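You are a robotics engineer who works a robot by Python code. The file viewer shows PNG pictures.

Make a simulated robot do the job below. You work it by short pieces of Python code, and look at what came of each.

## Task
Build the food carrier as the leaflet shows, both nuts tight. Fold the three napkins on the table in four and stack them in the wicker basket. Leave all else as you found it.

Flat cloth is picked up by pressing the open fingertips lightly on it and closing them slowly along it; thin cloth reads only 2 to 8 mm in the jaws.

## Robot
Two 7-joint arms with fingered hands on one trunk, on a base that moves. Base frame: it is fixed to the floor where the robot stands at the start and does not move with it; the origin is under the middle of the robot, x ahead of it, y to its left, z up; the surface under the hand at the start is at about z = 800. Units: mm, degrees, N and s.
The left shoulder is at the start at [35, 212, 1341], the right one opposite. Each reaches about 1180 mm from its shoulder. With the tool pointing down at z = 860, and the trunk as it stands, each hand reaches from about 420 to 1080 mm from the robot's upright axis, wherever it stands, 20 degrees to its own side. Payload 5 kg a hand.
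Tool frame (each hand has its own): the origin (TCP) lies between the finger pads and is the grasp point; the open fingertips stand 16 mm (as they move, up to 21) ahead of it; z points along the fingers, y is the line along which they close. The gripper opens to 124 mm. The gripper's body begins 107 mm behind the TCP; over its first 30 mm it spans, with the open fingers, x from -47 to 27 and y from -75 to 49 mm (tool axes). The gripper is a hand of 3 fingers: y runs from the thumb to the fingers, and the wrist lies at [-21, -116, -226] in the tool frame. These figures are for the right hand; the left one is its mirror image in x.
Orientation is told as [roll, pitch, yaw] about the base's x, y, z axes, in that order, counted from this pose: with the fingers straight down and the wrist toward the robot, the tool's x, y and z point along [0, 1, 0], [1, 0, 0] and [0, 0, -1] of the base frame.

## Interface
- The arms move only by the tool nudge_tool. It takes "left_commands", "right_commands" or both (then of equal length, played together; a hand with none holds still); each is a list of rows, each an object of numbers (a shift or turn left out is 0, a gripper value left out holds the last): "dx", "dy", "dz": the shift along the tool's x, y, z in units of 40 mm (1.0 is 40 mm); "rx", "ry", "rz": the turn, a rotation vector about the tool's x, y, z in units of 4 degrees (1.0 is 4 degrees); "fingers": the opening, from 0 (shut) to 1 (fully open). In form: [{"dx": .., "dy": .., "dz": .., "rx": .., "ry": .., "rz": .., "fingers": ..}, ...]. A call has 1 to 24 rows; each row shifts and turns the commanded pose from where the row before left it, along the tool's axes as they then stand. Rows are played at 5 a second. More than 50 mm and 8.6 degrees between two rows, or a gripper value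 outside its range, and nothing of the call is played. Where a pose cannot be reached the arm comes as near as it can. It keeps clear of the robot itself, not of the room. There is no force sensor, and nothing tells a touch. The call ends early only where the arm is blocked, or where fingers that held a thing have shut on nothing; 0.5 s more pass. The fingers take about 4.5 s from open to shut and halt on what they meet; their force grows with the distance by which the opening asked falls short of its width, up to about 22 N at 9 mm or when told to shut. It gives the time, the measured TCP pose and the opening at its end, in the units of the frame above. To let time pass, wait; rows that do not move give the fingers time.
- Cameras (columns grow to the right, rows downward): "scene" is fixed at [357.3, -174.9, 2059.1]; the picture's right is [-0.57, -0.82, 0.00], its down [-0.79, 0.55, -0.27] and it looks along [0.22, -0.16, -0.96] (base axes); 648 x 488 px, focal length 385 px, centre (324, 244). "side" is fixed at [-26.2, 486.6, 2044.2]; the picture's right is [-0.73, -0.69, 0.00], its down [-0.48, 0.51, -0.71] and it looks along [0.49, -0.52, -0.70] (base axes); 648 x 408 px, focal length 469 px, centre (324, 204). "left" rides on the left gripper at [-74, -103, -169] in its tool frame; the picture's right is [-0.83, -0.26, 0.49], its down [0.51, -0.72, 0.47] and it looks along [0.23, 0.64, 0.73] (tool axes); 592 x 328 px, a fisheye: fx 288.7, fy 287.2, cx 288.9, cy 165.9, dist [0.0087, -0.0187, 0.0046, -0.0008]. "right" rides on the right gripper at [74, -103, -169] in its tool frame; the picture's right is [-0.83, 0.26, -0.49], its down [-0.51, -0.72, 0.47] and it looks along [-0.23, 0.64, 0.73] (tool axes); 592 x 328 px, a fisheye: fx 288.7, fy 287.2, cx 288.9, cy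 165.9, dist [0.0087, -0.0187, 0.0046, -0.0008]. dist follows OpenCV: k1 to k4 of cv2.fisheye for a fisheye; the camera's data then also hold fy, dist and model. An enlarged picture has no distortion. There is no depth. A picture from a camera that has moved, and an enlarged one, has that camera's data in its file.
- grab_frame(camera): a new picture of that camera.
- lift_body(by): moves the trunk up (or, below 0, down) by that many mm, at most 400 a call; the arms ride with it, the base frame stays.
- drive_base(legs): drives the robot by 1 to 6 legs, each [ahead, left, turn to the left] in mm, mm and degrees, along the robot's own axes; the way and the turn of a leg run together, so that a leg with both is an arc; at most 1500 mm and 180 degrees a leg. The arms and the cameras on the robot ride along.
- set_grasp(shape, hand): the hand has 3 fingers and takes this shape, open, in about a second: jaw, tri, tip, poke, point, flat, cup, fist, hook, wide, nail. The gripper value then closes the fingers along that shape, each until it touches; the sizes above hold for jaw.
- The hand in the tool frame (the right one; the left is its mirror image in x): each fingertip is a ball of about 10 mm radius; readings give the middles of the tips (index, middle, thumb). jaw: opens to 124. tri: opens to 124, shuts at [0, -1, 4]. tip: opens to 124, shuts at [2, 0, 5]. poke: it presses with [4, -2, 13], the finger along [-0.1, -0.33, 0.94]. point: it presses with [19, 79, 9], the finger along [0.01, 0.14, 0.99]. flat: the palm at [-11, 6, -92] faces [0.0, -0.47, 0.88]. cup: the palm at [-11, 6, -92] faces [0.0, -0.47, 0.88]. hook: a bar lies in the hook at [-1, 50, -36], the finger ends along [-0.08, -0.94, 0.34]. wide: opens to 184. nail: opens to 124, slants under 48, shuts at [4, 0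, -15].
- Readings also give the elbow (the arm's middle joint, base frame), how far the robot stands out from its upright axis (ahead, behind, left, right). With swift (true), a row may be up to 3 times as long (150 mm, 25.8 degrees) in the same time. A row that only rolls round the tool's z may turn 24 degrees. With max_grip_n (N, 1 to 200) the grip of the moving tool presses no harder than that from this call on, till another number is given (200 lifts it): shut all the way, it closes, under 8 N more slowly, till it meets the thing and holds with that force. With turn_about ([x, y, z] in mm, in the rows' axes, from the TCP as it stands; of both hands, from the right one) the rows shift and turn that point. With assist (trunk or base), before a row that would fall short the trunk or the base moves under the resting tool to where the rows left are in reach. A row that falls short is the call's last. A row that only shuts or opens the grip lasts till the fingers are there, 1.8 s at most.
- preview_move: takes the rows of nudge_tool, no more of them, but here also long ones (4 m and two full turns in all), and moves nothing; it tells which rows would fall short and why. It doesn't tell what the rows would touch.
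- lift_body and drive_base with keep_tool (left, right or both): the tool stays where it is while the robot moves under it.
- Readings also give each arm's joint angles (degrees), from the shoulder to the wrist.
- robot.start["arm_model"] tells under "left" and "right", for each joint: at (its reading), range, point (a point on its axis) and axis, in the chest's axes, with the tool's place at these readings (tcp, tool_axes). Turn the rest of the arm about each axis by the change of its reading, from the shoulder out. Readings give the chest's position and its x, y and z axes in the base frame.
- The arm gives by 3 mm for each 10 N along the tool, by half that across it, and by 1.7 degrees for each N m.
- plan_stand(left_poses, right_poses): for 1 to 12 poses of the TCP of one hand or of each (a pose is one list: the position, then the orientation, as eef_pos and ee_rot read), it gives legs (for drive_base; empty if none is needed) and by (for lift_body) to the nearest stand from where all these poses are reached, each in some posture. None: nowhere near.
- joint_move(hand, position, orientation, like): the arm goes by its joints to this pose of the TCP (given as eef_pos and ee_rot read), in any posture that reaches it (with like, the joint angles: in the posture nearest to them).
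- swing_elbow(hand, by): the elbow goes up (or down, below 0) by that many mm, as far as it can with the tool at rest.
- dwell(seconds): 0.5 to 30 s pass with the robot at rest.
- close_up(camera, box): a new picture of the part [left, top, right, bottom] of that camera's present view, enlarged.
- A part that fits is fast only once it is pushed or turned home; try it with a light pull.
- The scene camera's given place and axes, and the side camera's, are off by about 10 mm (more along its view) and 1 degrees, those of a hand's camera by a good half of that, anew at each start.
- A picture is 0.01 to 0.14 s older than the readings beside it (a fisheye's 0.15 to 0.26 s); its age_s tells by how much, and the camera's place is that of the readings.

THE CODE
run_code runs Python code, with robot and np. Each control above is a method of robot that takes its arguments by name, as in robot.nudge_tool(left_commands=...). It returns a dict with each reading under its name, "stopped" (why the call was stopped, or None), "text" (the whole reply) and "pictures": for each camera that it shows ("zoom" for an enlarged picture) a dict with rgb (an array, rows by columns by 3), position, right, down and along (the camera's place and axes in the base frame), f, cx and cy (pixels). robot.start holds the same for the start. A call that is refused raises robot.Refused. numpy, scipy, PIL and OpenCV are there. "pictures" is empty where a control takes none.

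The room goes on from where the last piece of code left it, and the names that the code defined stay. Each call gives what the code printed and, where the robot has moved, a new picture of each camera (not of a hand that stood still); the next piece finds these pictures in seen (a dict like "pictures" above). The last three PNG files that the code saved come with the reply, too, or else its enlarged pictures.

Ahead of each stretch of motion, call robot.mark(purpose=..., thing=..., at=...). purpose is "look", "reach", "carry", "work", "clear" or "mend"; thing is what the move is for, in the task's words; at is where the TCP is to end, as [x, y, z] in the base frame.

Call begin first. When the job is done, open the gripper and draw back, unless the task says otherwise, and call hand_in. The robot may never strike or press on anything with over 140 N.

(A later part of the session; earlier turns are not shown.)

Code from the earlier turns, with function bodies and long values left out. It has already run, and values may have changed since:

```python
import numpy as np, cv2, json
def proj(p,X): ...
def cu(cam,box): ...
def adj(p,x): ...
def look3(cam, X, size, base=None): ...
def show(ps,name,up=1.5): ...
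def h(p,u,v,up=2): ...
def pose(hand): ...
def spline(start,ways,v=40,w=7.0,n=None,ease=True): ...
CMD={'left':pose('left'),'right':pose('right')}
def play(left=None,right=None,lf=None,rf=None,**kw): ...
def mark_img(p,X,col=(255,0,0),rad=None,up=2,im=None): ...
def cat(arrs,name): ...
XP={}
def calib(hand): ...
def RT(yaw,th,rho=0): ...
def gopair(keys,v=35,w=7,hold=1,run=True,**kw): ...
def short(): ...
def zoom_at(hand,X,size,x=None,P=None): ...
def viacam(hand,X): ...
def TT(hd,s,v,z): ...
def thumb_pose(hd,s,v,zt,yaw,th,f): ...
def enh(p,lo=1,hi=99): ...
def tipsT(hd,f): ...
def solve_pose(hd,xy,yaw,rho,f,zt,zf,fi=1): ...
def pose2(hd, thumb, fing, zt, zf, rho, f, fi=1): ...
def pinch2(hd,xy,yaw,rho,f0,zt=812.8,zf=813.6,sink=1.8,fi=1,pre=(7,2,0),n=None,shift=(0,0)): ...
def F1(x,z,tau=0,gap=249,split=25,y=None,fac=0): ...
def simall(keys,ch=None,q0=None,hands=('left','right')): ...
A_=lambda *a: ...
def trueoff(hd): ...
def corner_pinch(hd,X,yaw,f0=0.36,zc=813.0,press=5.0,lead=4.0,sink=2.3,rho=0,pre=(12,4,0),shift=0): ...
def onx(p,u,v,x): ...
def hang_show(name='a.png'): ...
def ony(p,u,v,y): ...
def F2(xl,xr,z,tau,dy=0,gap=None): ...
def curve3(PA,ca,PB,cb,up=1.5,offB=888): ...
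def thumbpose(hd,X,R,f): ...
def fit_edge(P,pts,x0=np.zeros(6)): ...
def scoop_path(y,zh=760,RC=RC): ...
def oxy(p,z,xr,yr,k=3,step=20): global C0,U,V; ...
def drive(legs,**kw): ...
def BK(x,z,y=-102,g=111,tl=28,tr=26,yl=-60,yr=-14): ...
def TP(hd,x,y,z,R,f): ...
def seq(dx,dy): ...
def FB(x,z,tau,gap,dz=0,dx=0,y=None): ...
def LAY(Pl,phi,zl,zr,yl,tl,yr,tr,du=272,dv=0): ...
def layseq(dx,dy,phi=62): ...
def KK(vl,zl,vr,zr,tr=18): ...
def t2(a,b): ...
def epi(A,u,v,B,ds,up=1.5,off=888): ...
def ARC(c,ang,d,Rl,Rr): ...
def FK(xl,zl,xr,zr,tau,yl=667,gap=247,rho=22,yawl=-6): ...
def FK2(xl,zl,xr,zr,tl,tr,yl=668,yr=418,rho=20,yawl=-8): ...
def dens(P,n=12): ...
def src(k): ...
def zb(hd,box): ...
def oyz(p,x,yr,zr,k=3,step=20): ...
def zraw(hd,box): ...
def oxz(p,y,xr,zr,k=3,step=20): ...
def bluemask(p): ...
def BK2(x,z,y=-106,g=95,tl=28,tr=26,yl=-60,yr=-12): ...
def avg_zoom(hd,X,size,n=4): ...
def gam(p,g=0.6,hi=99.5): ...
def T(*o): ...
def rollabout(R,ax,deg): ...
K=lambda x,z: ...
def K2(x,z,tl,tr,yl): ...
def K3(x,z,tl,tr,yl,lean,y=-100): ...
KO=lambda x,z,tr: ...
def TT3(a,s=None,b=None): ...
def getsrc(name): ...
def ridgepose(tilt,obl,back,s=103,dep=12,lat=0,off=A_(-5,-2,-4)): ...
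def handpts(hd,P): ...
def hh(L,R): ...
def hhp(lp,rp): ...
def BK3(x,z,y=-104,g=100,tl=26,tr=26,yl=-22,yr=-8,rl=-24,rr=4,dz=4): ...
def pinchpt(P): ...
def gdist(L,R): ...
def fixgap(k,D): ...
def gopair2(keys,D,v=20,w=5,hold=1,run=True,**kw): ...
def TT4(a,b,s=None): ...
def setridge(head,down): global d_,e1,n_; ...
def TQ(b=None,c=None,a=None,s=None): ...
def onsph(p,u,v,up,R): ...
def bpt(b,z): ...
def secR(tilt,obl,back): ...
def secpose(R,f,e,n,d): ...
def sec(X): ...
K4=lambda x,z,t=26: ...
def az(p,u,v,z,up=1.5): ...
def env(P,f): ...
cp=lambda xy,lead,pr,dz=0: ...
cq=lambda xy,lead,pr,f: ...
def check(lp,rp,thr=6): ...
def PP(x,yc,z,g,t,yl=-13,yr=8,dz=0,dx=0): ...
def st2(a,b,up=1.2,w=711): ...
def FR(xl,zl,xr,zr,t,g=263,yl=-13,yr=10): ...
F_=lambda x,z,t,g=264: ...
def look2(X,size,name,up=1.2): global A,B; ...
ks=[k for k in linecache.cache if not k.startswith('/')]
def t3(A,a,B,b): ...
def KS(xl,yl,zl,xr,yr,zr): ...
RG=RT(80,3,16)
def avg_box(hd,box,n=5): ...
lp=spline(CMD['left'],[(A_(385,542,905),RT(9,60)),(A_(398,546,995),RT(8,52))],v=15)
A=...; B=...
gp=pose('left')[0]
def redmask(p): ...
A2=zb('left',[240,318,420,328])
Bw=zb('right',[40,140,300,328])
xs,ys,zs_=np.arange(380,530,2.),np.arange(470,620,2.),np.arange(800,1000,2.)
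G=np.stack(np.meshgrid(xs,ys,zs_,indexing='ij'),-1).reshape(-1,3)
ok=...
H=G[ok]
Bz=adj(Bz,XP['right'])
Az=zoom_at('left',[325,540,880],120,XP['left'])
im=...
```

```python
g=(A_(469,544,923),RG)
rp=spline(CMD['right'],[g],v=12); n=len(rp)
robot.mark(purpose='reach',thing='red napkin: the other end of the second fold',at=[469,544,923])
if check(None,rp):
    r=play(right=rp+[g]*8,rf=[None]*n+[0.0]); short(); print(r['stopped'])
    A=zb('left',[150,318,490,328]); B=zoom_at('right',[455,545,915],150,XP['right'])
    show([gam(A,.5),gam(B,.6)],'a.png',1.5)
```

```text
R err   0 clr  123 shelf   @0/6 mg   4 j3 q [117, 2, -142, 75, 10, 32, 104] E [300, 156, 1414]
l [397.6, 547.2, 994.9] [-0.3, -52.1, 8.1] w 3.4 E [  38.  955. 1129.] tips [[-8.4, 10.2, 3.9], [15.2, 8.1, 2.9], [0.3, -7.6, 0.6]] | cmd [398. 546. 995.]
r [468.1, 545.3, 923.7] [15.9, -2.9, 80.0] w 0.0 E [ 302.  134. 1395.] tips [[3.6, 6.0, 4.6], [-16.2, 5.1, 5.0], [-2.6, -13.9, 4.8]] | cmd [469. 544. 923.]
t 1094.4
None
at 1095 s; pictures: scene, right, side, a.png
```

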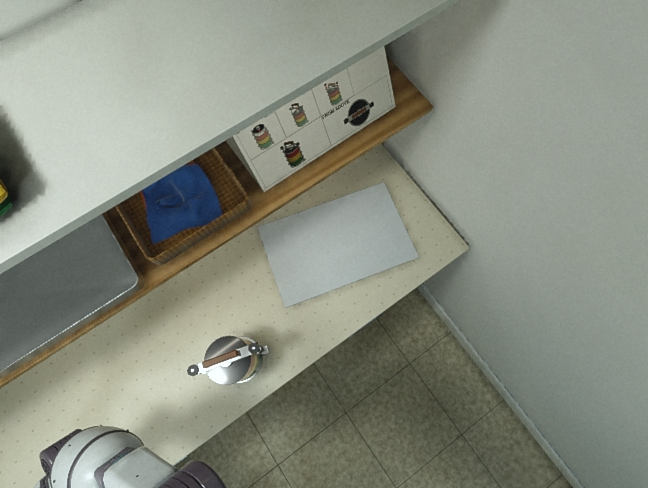

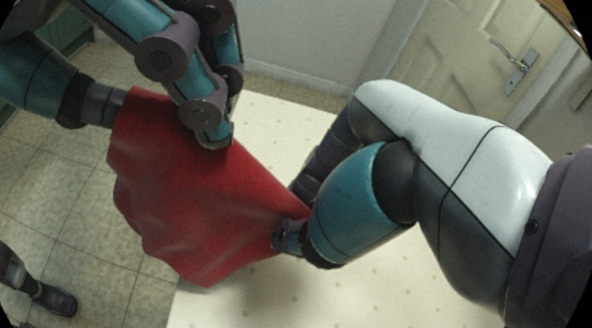

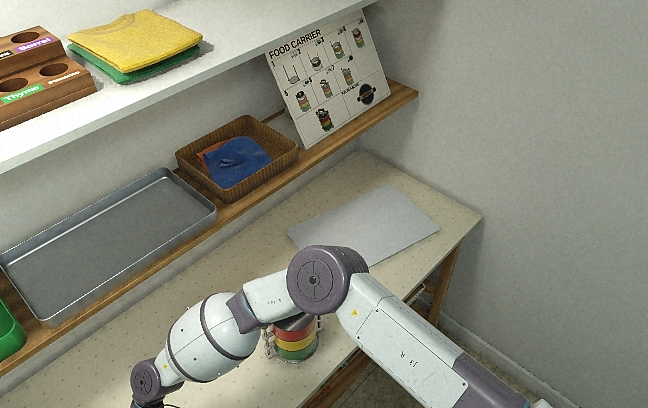

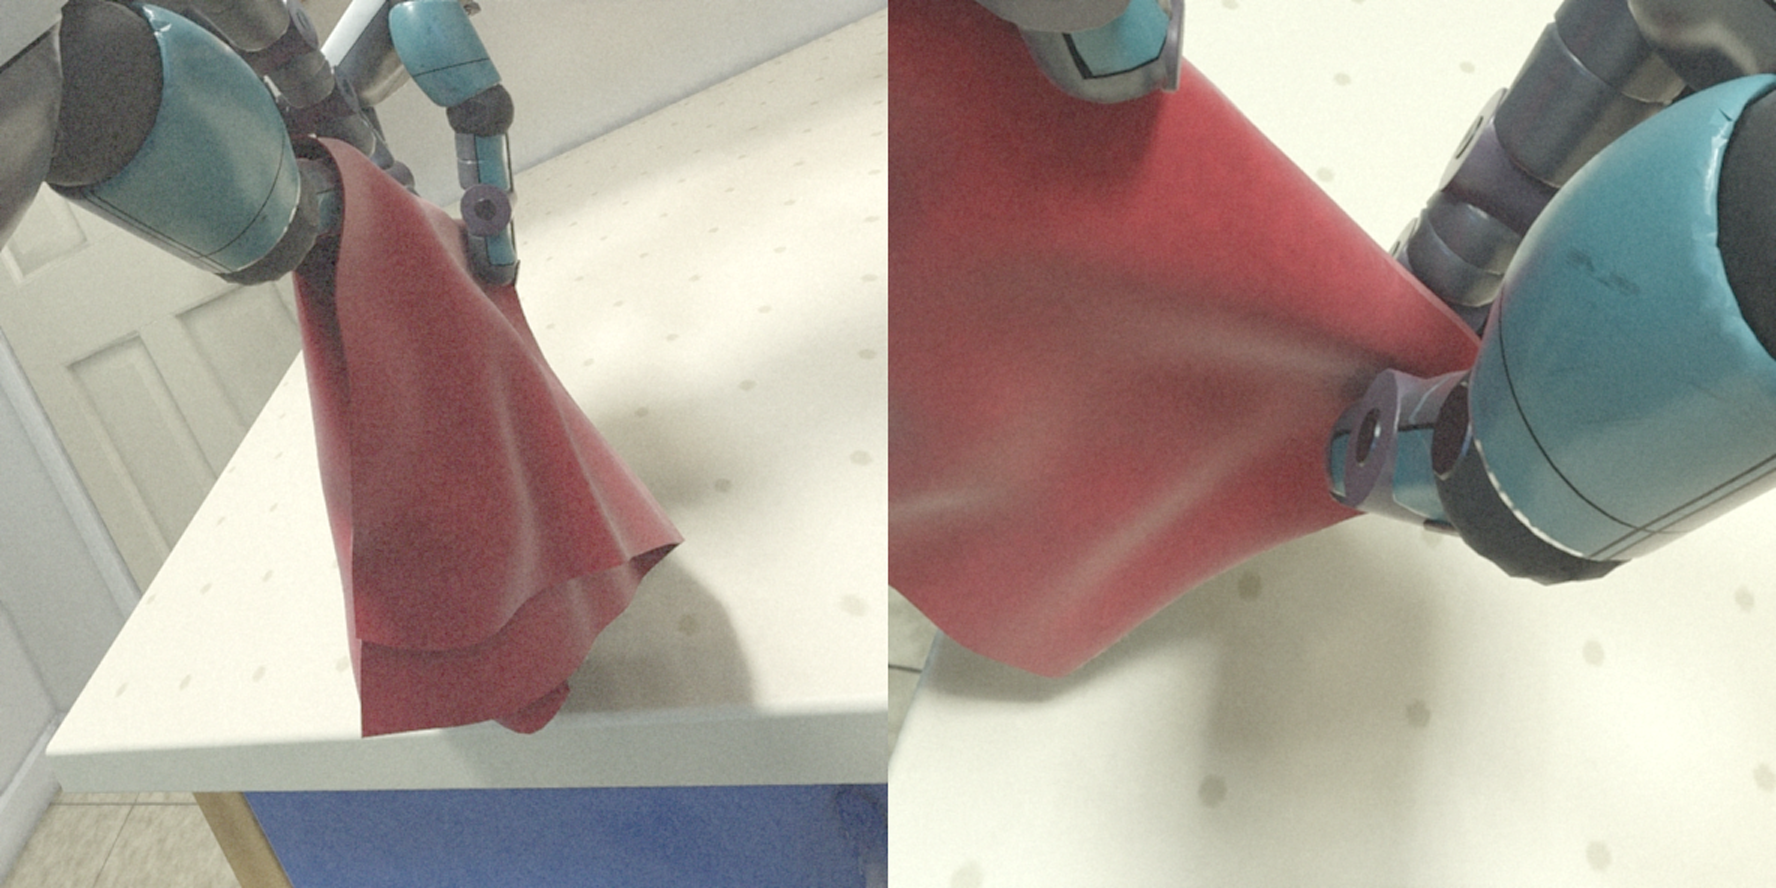

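```python
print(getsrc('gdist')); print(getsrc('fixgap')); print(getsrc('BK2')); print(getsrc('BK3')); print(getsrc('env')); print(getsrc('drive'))
print(gdist(CMD['left'],CMD['right']))
ka=((A_(398,547,1000),RT(8,52)),(A_(489,544,962),RT(77,5,9)))
kb=((A_(402,546,1015),RT(5,50)),(A_(501,537,1006),RT(70,8,1)))
kc=((A_(450,500,1110),RT(-22,38)),(A_(535,448,1102),RT(42,14)))
kd=((A_(480,395,1230),RT(-45,30)),(A_(527,307,1220),RT(12,20)))
ke=((A_(470,312,1345),RT(-60,28)),(A_(470,214,1335),RT(-12,26)))
print([round(gdist(*k)) for k in(ka,kb,kc,kd,ke)])
gopair([ka,kb,kc,kd,ke],v=28,w=6,hold=2,run=False)
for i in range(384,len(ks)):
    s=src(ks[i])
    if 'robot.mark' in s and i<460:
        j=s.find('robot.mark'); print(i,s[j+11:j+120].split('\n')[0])
```

```text
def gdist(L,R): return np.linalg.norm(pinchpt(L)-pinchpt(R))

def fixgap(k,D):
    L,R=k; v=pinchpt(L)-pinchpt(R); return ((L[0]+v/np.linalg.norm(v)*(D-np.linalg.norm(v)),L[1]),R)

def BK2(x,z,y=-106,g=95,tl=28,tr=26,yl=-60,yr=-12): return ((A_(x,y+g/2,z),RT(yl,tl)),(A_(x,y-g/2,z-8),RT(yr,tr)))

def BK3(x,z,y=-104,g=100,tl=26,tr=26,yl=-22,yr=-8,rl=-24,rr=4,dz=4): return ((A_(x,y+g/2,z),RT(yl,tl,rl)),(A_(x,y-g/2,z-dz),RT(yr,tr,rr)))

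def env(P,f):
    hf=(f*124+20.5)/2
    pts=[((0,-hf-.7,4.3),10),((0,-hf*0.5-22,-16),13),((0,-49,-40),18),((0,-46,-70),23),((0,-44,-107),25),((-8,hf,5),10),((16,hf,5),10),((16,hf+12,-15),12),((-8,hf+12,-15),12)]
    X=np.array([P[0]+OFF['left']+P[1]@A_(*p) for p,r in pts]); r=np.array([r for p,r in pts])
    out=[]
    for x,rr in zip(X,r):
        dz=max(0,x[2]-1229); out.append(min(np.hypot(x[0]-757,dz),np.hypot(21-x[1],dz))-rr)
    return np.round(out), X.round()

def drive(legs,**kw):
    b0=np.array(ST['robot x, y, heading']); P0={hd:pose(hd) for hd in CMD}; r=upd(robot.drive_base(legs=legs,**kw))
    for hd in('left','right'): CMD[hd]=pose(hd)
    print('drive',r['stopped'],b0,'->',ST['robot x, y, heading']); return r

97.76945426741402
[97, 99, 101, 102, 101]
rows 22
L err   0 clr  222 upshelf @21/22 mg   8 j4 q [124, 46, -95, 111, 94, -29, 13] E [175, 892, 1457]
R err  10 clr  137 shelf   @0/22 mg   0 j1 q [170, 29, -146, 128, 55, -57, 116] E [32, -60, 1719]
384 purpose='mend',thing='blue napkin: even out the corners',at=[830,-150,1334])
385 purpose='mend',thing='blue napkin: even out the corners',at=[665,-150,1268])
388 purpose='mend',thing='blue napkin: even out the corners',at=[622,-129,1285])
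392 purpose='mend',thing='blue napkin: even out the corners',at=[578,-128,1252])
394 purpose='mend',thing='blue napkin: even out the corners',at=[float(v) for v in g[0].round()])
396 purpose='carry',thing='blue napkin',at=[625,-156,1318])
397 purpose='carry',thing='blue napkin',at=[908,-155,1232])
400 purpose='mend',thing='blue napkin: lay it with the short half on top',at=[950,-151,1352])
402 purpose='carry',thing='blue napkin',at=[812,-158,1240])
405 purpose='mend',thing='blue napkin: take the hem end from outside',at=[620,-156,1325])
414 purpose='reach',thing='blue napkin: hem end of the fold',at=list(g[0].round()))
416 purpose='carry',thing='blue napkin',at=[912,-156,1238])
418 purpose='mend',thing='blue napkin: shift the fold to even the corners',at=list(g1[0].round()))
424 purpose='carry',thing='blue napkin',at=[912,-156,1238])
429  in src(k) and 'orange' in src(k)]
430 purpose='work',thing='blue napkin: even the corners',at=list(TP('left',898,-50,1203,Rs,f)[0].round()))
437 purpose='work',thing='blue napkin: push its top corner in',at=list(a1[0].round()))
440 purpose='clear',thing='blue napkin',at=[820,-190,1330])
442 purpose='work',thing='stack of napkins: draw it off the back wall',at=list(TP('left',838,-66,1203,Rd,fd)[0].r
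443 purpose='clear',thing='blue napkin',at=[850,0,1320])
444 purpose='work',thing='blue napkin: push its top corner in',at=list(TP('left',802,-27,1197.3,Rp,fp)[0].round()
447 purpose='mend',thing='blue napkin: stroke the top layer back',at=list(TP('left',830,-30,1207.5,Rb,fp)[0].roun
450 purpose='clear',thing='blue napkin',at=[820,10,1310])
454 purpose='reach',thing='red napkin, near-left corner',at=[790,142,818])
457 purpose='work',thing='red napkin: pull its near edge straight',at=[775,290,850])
at 1095 s; pictures: scene, side
```

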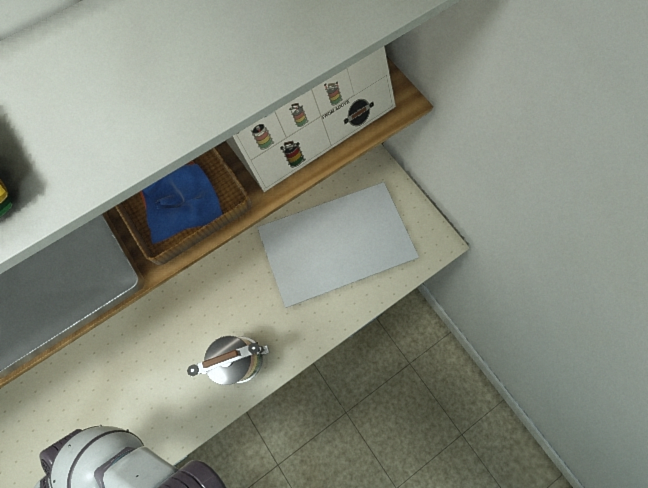

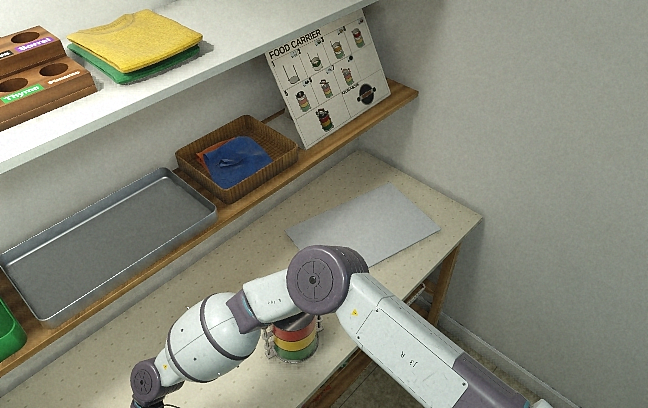

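```python
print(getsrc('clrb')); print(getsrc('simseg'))
pre=[('ka',ka),('kb',kb),('kc',kc),('kd',kd),('ke',ke),('base',(183,-374,0))]
for t in (28,45):
    print('pitch',t)
    K=lambda x,z,tt=t:BK2(x,z,y=-100,g=96,tl=tt,tr=tt-2)
    simall(pre+[('a',K(690,1400)),('b',K(780,1400)),('c',K(785,1360)),('d',K(850,1310)),('e',BK2(912,1242,y=-100,g=96))])
```

```text
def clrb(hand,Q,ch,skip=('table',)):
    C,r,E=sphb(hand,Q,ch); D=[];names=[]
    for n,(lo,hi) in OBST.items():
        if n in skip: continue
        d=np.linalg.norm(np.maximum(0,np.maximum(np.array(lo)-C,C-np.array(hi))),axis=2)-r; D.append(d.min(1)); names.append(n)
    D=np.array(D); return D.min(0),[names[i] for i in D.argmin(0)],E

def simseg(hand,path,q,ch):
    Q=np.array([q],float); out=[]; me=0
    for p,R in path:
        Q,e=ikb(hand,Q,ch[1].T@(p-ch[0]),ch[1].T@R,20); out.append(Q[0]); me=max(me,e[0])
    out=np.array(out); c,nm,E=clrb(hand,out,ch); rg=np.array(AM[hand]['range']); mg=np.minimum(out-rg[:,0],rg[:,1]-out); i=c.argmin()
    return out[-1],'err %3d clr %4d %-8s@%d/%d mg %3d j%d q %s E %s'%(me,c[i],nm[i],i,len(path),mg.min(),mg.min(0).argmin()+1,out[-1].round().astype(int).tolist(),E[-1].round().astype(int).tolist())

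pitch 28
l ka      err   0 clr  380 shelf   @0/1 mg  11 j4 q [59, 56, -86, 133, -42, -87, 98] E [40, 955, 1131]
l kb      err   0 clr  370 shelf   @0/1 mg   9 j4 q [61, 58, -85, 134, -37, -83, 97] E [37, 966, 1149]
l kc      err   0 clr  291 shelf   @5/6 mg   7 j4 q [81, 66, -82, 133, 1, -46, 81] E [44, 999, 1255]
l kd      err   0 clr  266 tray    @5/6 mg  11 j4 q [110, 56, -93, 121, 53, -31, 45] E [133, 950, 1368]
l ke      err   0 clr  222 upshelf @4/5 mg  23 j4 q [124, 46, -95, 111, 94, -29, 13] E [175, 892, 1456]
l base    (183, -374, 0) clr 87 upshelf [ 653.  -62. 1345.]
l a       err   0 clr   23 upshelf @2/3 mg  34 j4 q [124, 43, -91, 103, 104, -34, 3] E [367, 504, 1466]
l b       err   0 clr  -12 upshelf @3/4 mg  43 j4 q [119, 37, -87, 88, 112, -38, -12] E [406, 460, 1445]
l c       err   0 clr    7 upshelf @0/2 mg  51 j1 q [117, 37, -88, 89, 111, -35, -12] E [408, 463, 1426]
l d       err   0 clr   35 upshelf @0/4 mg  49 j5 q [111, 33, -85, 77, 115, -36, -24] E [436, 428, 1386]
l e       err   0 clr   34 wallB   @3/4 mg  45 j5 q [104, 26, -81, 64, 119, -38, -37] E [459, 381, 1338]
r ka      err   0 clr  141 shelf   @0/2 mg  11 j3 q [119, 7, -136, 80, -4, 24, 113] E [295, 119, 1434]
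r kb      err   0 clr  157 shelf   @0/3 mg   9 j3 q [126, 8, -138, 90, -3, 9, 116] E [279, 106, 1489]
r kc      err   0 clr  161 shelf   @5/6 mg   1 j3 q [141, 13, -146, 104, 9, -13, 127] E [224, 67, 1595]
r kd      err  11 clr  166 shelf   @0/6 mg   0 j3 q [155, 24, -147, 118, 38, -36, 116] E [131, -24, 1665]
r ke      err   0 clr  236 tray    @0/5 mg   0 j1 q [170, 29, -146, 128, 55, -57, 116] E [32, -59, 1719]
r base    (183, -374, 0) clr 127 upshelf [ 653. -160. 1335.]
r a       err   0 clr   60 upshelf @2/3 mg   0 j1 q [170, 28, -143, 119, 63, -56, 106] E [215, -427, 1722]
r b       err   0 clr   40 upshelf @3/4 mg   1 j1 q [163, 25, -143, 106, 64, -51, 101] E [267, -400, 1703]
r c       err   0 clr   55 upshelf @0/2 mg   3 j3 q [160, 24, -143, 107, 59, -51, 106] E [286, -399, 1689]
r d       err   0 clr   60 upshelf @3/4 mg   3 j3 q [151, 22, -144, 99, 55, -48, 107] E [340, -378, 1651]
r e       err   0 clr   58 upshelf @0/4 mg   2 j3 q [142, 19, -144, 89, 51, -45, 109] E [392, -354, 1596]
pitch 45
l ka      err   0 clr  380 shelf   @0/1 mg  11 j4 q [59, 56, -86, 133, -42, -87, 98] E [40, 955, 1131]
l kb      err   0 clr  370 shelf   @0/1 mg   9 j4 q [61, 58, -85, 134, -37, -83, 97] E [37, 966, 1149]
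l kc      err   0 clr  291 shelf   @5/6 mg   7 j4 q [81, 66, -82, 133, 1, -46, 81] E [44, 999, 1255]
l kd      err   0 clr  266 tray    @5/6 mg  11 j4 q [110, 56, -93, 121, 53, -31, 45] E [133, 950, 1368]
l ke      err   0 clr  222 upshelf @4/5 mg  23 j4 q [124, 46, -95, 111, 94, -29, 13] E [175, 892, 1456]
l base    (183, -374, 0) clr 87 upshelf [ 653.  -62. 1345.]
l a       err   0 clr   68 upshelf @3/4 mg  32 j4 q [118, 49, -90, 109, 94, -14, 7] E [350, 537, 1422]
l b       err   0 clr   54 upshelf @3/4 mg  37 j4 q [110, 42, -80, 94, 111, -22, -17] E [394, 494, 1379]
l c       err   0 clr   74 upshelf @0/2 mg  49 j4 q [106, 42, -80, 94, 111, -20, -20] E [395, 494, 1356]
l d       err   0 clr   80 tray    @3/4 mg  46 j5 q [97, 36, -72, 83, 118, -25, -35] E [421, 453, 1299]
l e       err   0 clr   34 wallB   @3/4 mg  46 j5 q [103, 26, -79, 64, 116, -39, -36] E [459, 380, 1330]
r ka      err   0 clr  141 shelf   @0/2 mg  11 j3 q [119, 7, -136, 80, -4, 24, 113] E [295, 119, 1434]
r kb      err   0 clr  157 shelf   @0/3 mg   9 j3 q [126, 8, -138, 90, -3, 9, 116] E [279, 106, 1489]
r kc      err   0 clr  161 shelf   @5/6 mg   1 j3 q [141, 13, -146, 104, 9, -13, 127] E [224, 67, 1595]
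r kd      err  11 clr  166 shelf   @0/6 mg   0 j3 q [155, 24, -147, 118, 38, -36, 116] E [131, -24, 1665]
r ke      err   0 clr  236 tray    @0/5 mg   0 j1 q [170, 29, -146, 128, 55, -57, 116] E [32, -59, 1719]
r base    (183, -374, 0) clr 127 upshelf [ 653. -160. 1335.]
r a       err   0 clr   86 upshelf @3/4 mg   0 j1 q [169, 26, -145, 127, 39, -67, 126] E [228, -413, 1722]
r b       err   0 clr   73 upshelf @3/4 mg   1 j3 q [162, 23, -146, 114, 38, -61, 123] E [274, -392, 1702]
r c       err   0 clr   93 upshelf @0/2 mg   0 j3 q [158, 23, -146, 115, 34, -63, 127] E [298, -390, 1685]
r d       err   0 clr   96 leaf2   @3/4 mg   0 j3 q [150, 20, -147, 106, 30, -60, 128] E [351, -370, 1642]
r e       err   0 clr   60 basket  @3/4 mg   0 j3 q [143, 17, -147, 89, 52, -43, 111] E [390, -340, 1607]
at 1095 s; pictures: none, as the robot has not moved
```

```python
D0=gdist(CMD['left'],CMD['right'])
kd=((A_(480,395,1230),RT(-45,36)),(A_(527,307,1220),RT(12,24)))
ke=((A_(490,312,1345),RT(-60,36)),(A_(490,216,1335),RT(-12,34)))
robot.mark(purpose='carry',thing='red napkin',at=[490,216,1335])
gopair2([ka,kb,kc,kd,ke],D0-1,v=26,w=6,hold=2)
A=zb('left',[190,318,450,328]); B=zb('right',[40,130,330,328]); show([gam(A,.5),gam(B,.5)],'a.png',1.5)
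zc_=look3('scene',[490,260,1270],330); zs=look3('side',[490,260,1260],330); show([gam(zc_,.6),gam(zs,.6)],'b.png',1.3)
```

```text
rows 23 hands (31, 'fing', 'body')
L err   0 clr  216 upshelf @22/23 mg   8 j4 q [133, 45, -110, 111, 97, -11, 12] E [160, 890, 1500]
R err   5 clr  137 shelf   @0/23 mg   0 j3 q [167, 27, -147, 129, 44, -62, 124] E [51, -47, 1714]
l [489.8, 311.5, 1344.9] [0.1, -36.0, -59.9] w 3.4 E [ 163.  895. 1483.] tips [[-7.8, 9.5, 4.4], [15.2, 8.1, 2.9], [0.3, -7.6, 0.6]] | cmd [ 490.   310.3 1344.8]
r [489.2, 217.5, 1336.0] [-0.2, -34.0, -11.7] w 0.0 E [ 110. -157. 1570.] tips [[4.3, 5.0, 5.2], [-16.2, 5.1, 5.0], [-1.1, -14.9, 3.8]] | cmd [ 490.  216. 1335.]
t 1100.8
at 1101 s; pictures: scene, right, left, side, a.png, b.png
```

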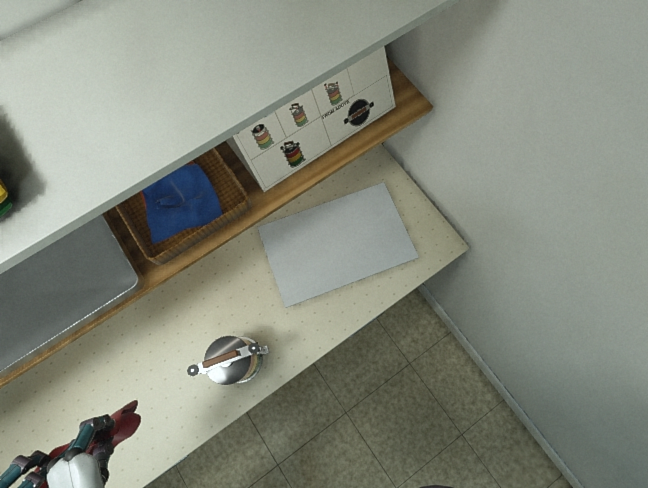

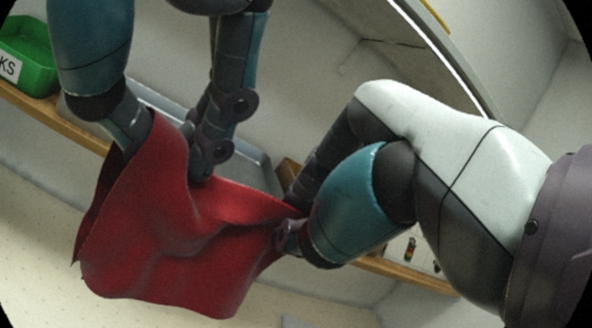

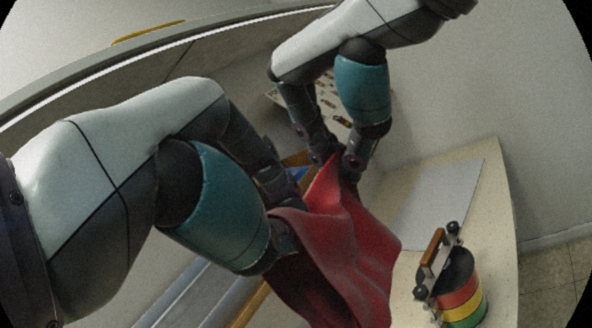

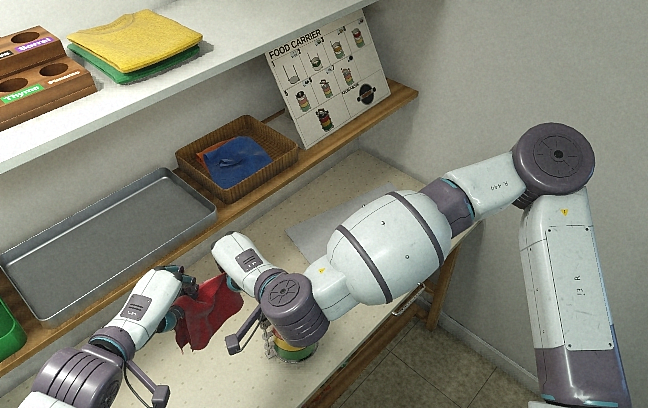

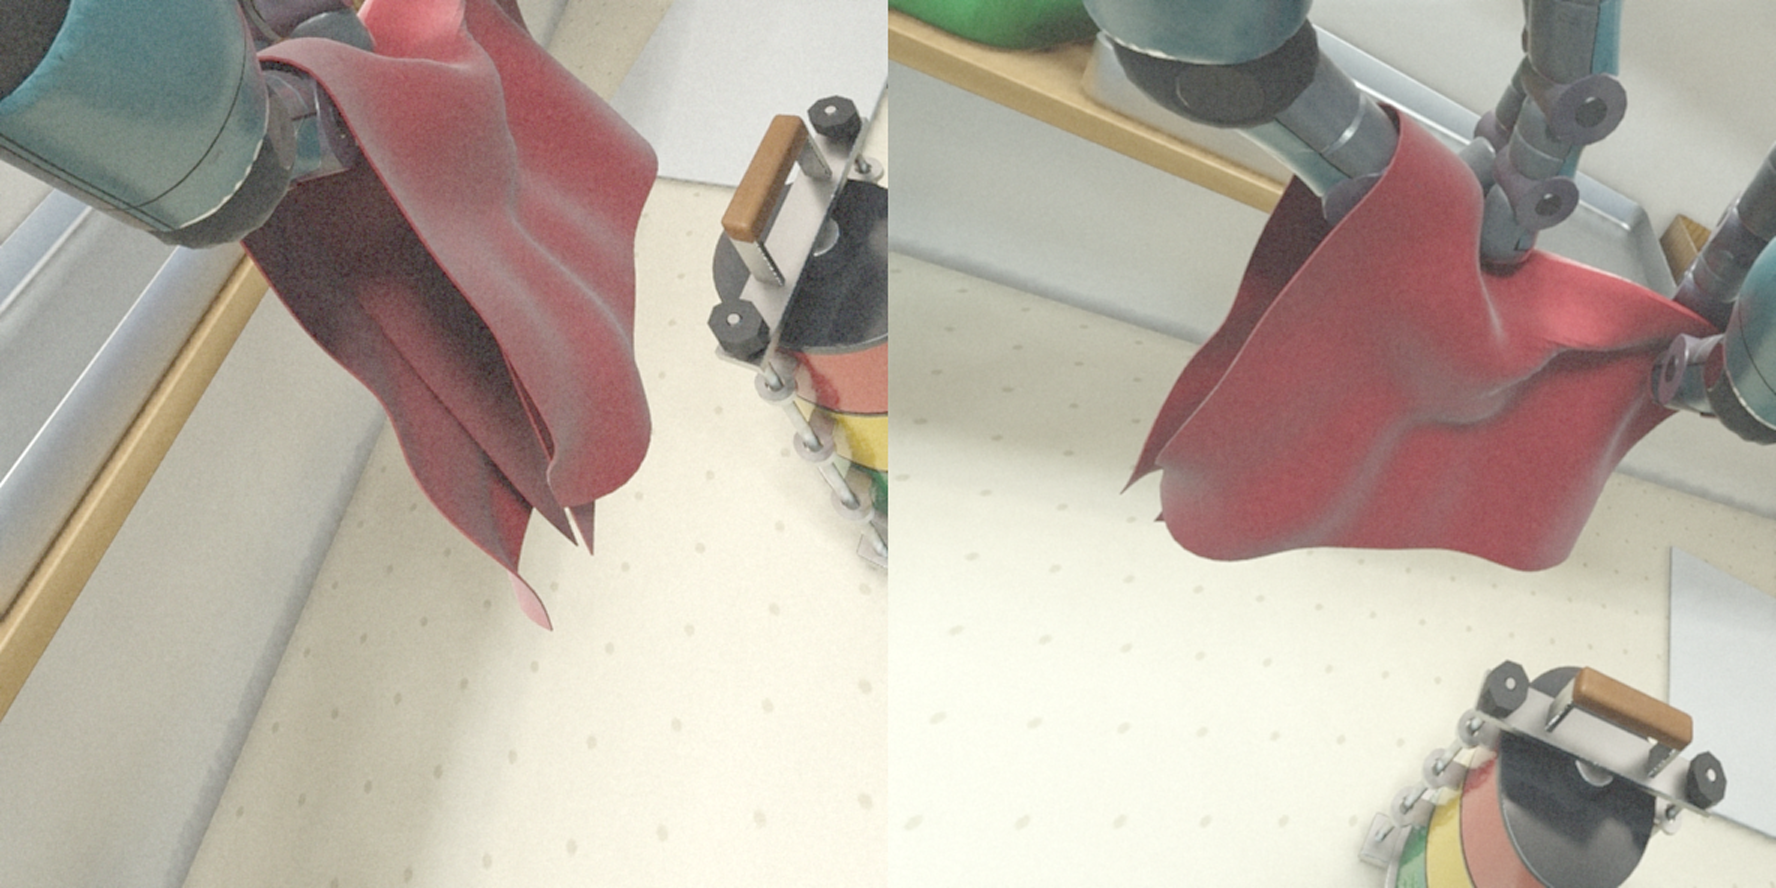

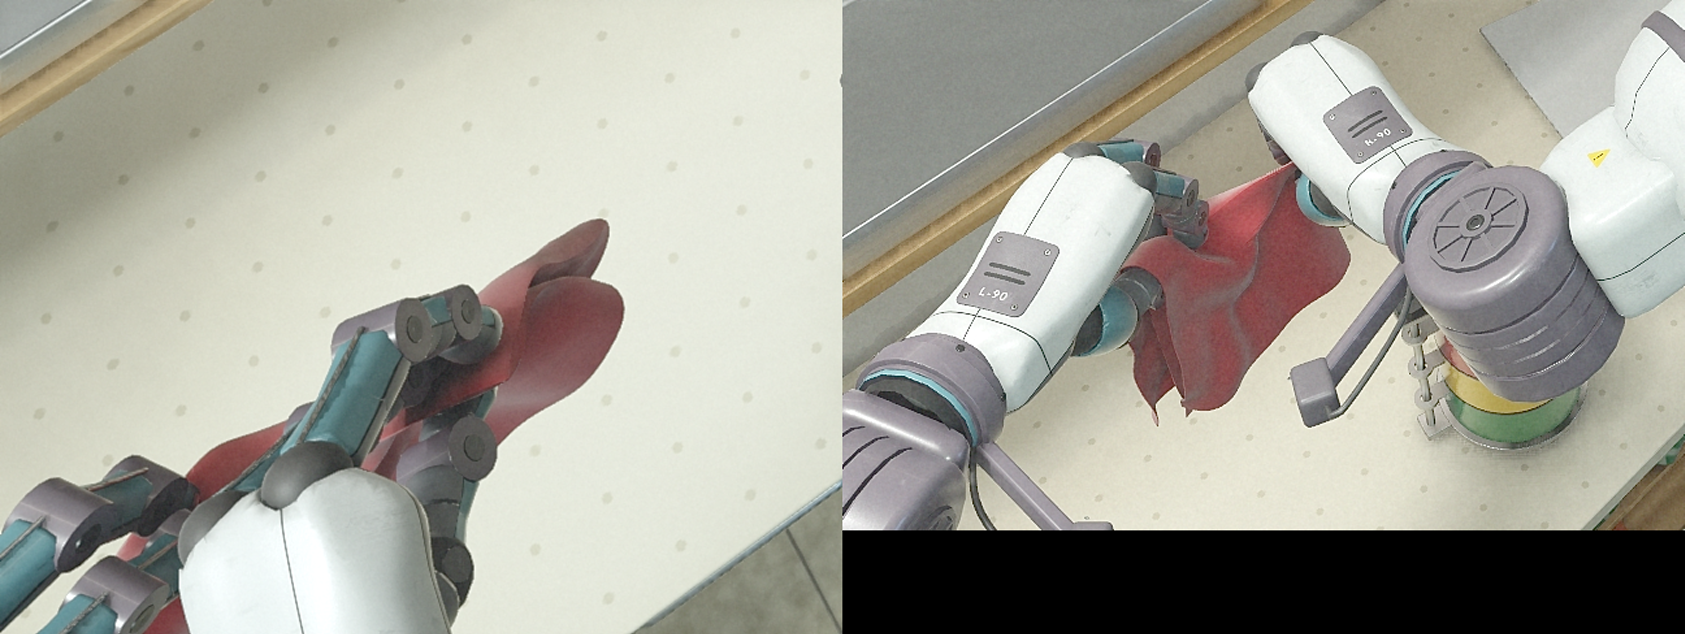

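```python
gp=pose('left')[0]+A_(-5,-2,-6)
def TQ(a=None,b=None,s=None):
    o=[]
    if a: o.append(h(A,*a,1.5))
    if b: o.append(h(B,b[0]-888,b[1],1.5))
    if s: o.append(h(zs,s[0]-842,s[1],1.3))
    return T(*o)
C=[TQ((551,630),(1121,493),(1157,427)),TQ((593,554),(1156,521),(1188,417)),TQ((576,546),None,(1152,408)),TQ((549,470),(1157,465))]
TQ((576,546),(1156,521)); TQ((593,554),(1156,521)); TQ((655,168),(1545,568),(1348,270))
C=np.array(C); print(np.linalg.norm(C[:,None]-C[None],axis=2).round())
print(T(h(zc_,603,220,1.3),h(B,1545-888,568,1.5)),T(h(zc_,622,298,1.3),h(B,1545-888,568,1.5)))
zb_=look3('scene',[865,-100,1200],300); zs2=look3('side',[865,-100,1200],300)
cat([oxy(zb_,1197,(740,1000),(-250,40),3),oxy(zs2,1197,(740,1000),(-250,40),3)],'a.png')
```

```text
[ 480.2  357.4 1205.2] [7.3, 7.9, 2.1] d from grip 142
[ 465.   343.4 1217.6] [6.6, 7.3, 1.5] d from grip 128
[ 447.5  362.2 1258.9] [10.9, 10.9] d from grip 103
[ 453.3  345.9 1256. ] [5.3, 5.3] d from grip 96
[ 468.6  342.3 1216.4] [4.9, 4.9] d from grip 128
[ 465.2  342.6 1217.6] [6.9, 6.9] d from grip 127
[ 474.1  214.  1218.7] [7.5, 7.9, 1.9] d from grip 154
[[ 0. 24. 63. 59.]
 [24.  0. 49. 40.]
 [63. 49.  0. 18.]
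 [59. 40. 18.  0.]]
[ 519.6  197.2 1186.8] [9.3, 9.3] d from grip 192
[ 492.5  204.4 1205.5] [2.0, 2.0] d from grip 170
[ 519.6   197.16 1186.79] [ 492.55  204.37 1205.49]
at 1101 s; pictures: a.png
```

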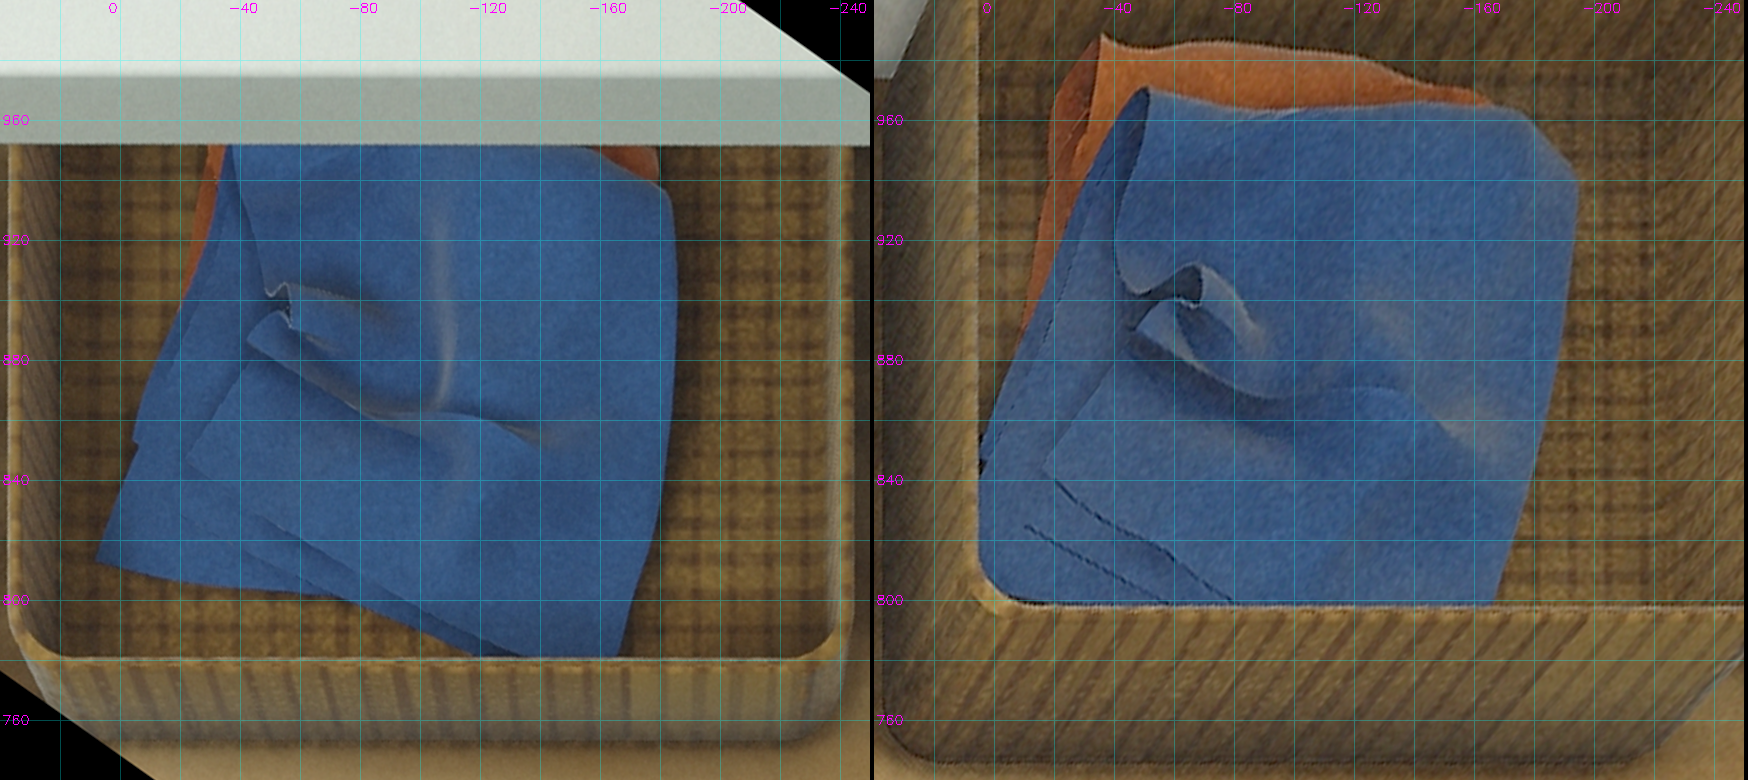

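```python
XPs=dict(XP)
try: PL=calib('left'); PR=calib('right')
except Exception as e: print('calib',e)
print(XP)
Ar=cu('left',[190,318,450,328]); Br=cu('right',[40,130,330,328])
for xl,xr in((XP['left'],XP['right']),(np.zeros(6),np.zeros(6)),(A_(-1,1,-3,0.3,0.4,0) if False else np.array([-1,1,-3,.3,.4,0]),np.array([-3,-1,3,-.9,1.1,.3]))):
    A=adj(Ar,xl); B=adj(Br,xr); print('--')
    C=[TQ((551,630),(1121,493),(1157,427)),TQ((593,554),(1156,521),(1188,417)),TQ((576,546),(1156,521)),TQ((549,470),(1157,465))]
```

```text
left pnp [ 4.3 -1.9 -7.   0.4  0.2 -0.2] 3 0.41
right pnp [-198.   -72.1 -160.3    6.7  -18.9    0.2] 15 4.74
{'left': array([ 4.32, -1.92, -6.96,  0.43,  0.21, -0.17]), 'right': array([-198.01,  -72.11, -160.34,    6.72,  -18.89,    0.23])}
--
[ 582.   328.9 1006.3] [38.3, 46.7, 13.4] d from grip 347
[ 566.7  303.2 1008.4] [44.8, 51.2, 17.8] d from grip 341
[ 551.8  301.5 1016.9] [49.4, 49.4] d from grip 329
[ 529.2  304.4 1071.5] [55.0, 55.0] d from grip 271
--
[ 478.4  359.  1211.6] [4.1, 6.2, 2.4] d from grip 137
[ 463.8  345.1 1223.1] [3.4, 5.7, 2.3] d from grip 123
[ 468.6  344.5 1221.6] [2.6, 2.6] d from grip 123
[ 454.3  347.9 1260. ] [3.1, 3.1] d from grip 93
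--
[ 485.2  357.1 1194.9] [5.1, 4.5, 1.1] d from grip 152
[ 469.9  342.6 1207.3] [4.4, 4.1, 0.6] d from grip 136
[ 472.5  342.2 1206.9] [2.2, 2.2] d from grip 137
[ 456.9  346.4 1249. ] [3.1, 3.1] d from grip 101
at 1101 s; pictures: 2678_zoom.png, 2679_zoom.png
```

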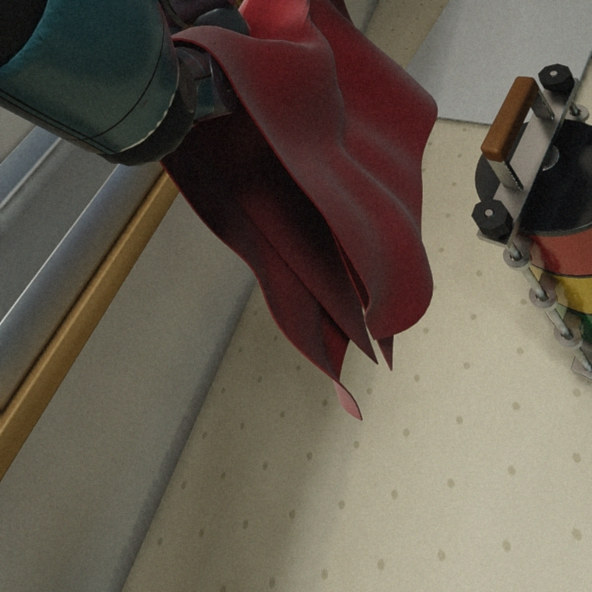

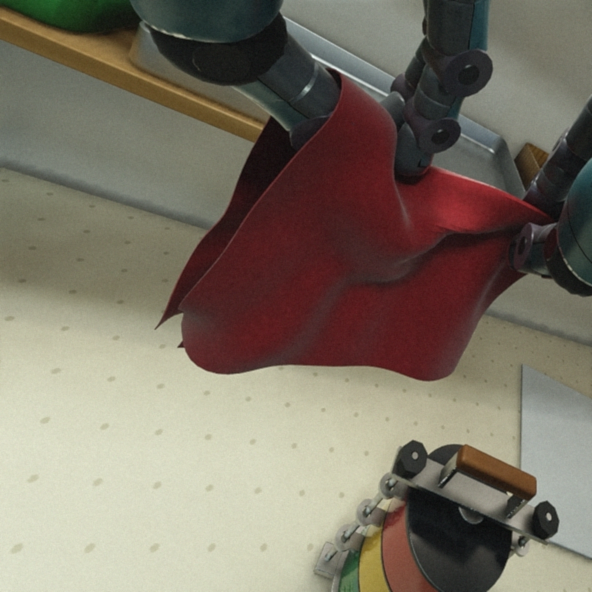

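```python
XP['left']=np.array([-1,1,-3,.3,.4,0.]); XP['right']=np.array([-3,-1,3,-.9,1.1,.3])
robot.mark(purpose='carry',thing='red napkin',at=[673,-157,1335])
drive([[185,-371,0]]); short()
PL=robot.grab_frame(camera='left')['pictures']['left']; PR=robot.grab_frame(camera='right')['pictures']['right']
zc_=look3('scene',[780,-105,1240],420); zs=look3('side',[780,-105,1240],420); show([gam(zc_,.6),gam(zs,.6)],'b.png',1.3)
A=zb('left',[190,170,480,328]); B=zb('right',[40,120,330,328]); show([gam(A,.6),gam(B,.6)],'a.png',1.5)
```

```text
drive None [-208.3  368.    -0.5] -> [-30.6, 7.0, -0.4]
l [665.7, -52.5, 1344.5] [0.1, -36.0, -60.0] w 3.4 E [ 339.  532. 1483.] tips [[-7.8, 9.5, 4.4], [15.2, 8.1, 2.9], [0.3, -7.6, 0.6]] | cmd [ 665.7  -52.5 1344.5]
r [664.8, -146.5, 1335.6] [-0.2, -34.0, -11.7] w 0.0 E [ 285. -520. 1569.] tips [[4.3, 5.0, 5.2], [-16.2, 5.1, 5.0], [-1.1, -14.9, 3.8]] | cmd [ 664.8 -146.5 1335.6]
t 1105.7
at 1106 s; pictures: scene, right, left, side, b.png, a.png
```

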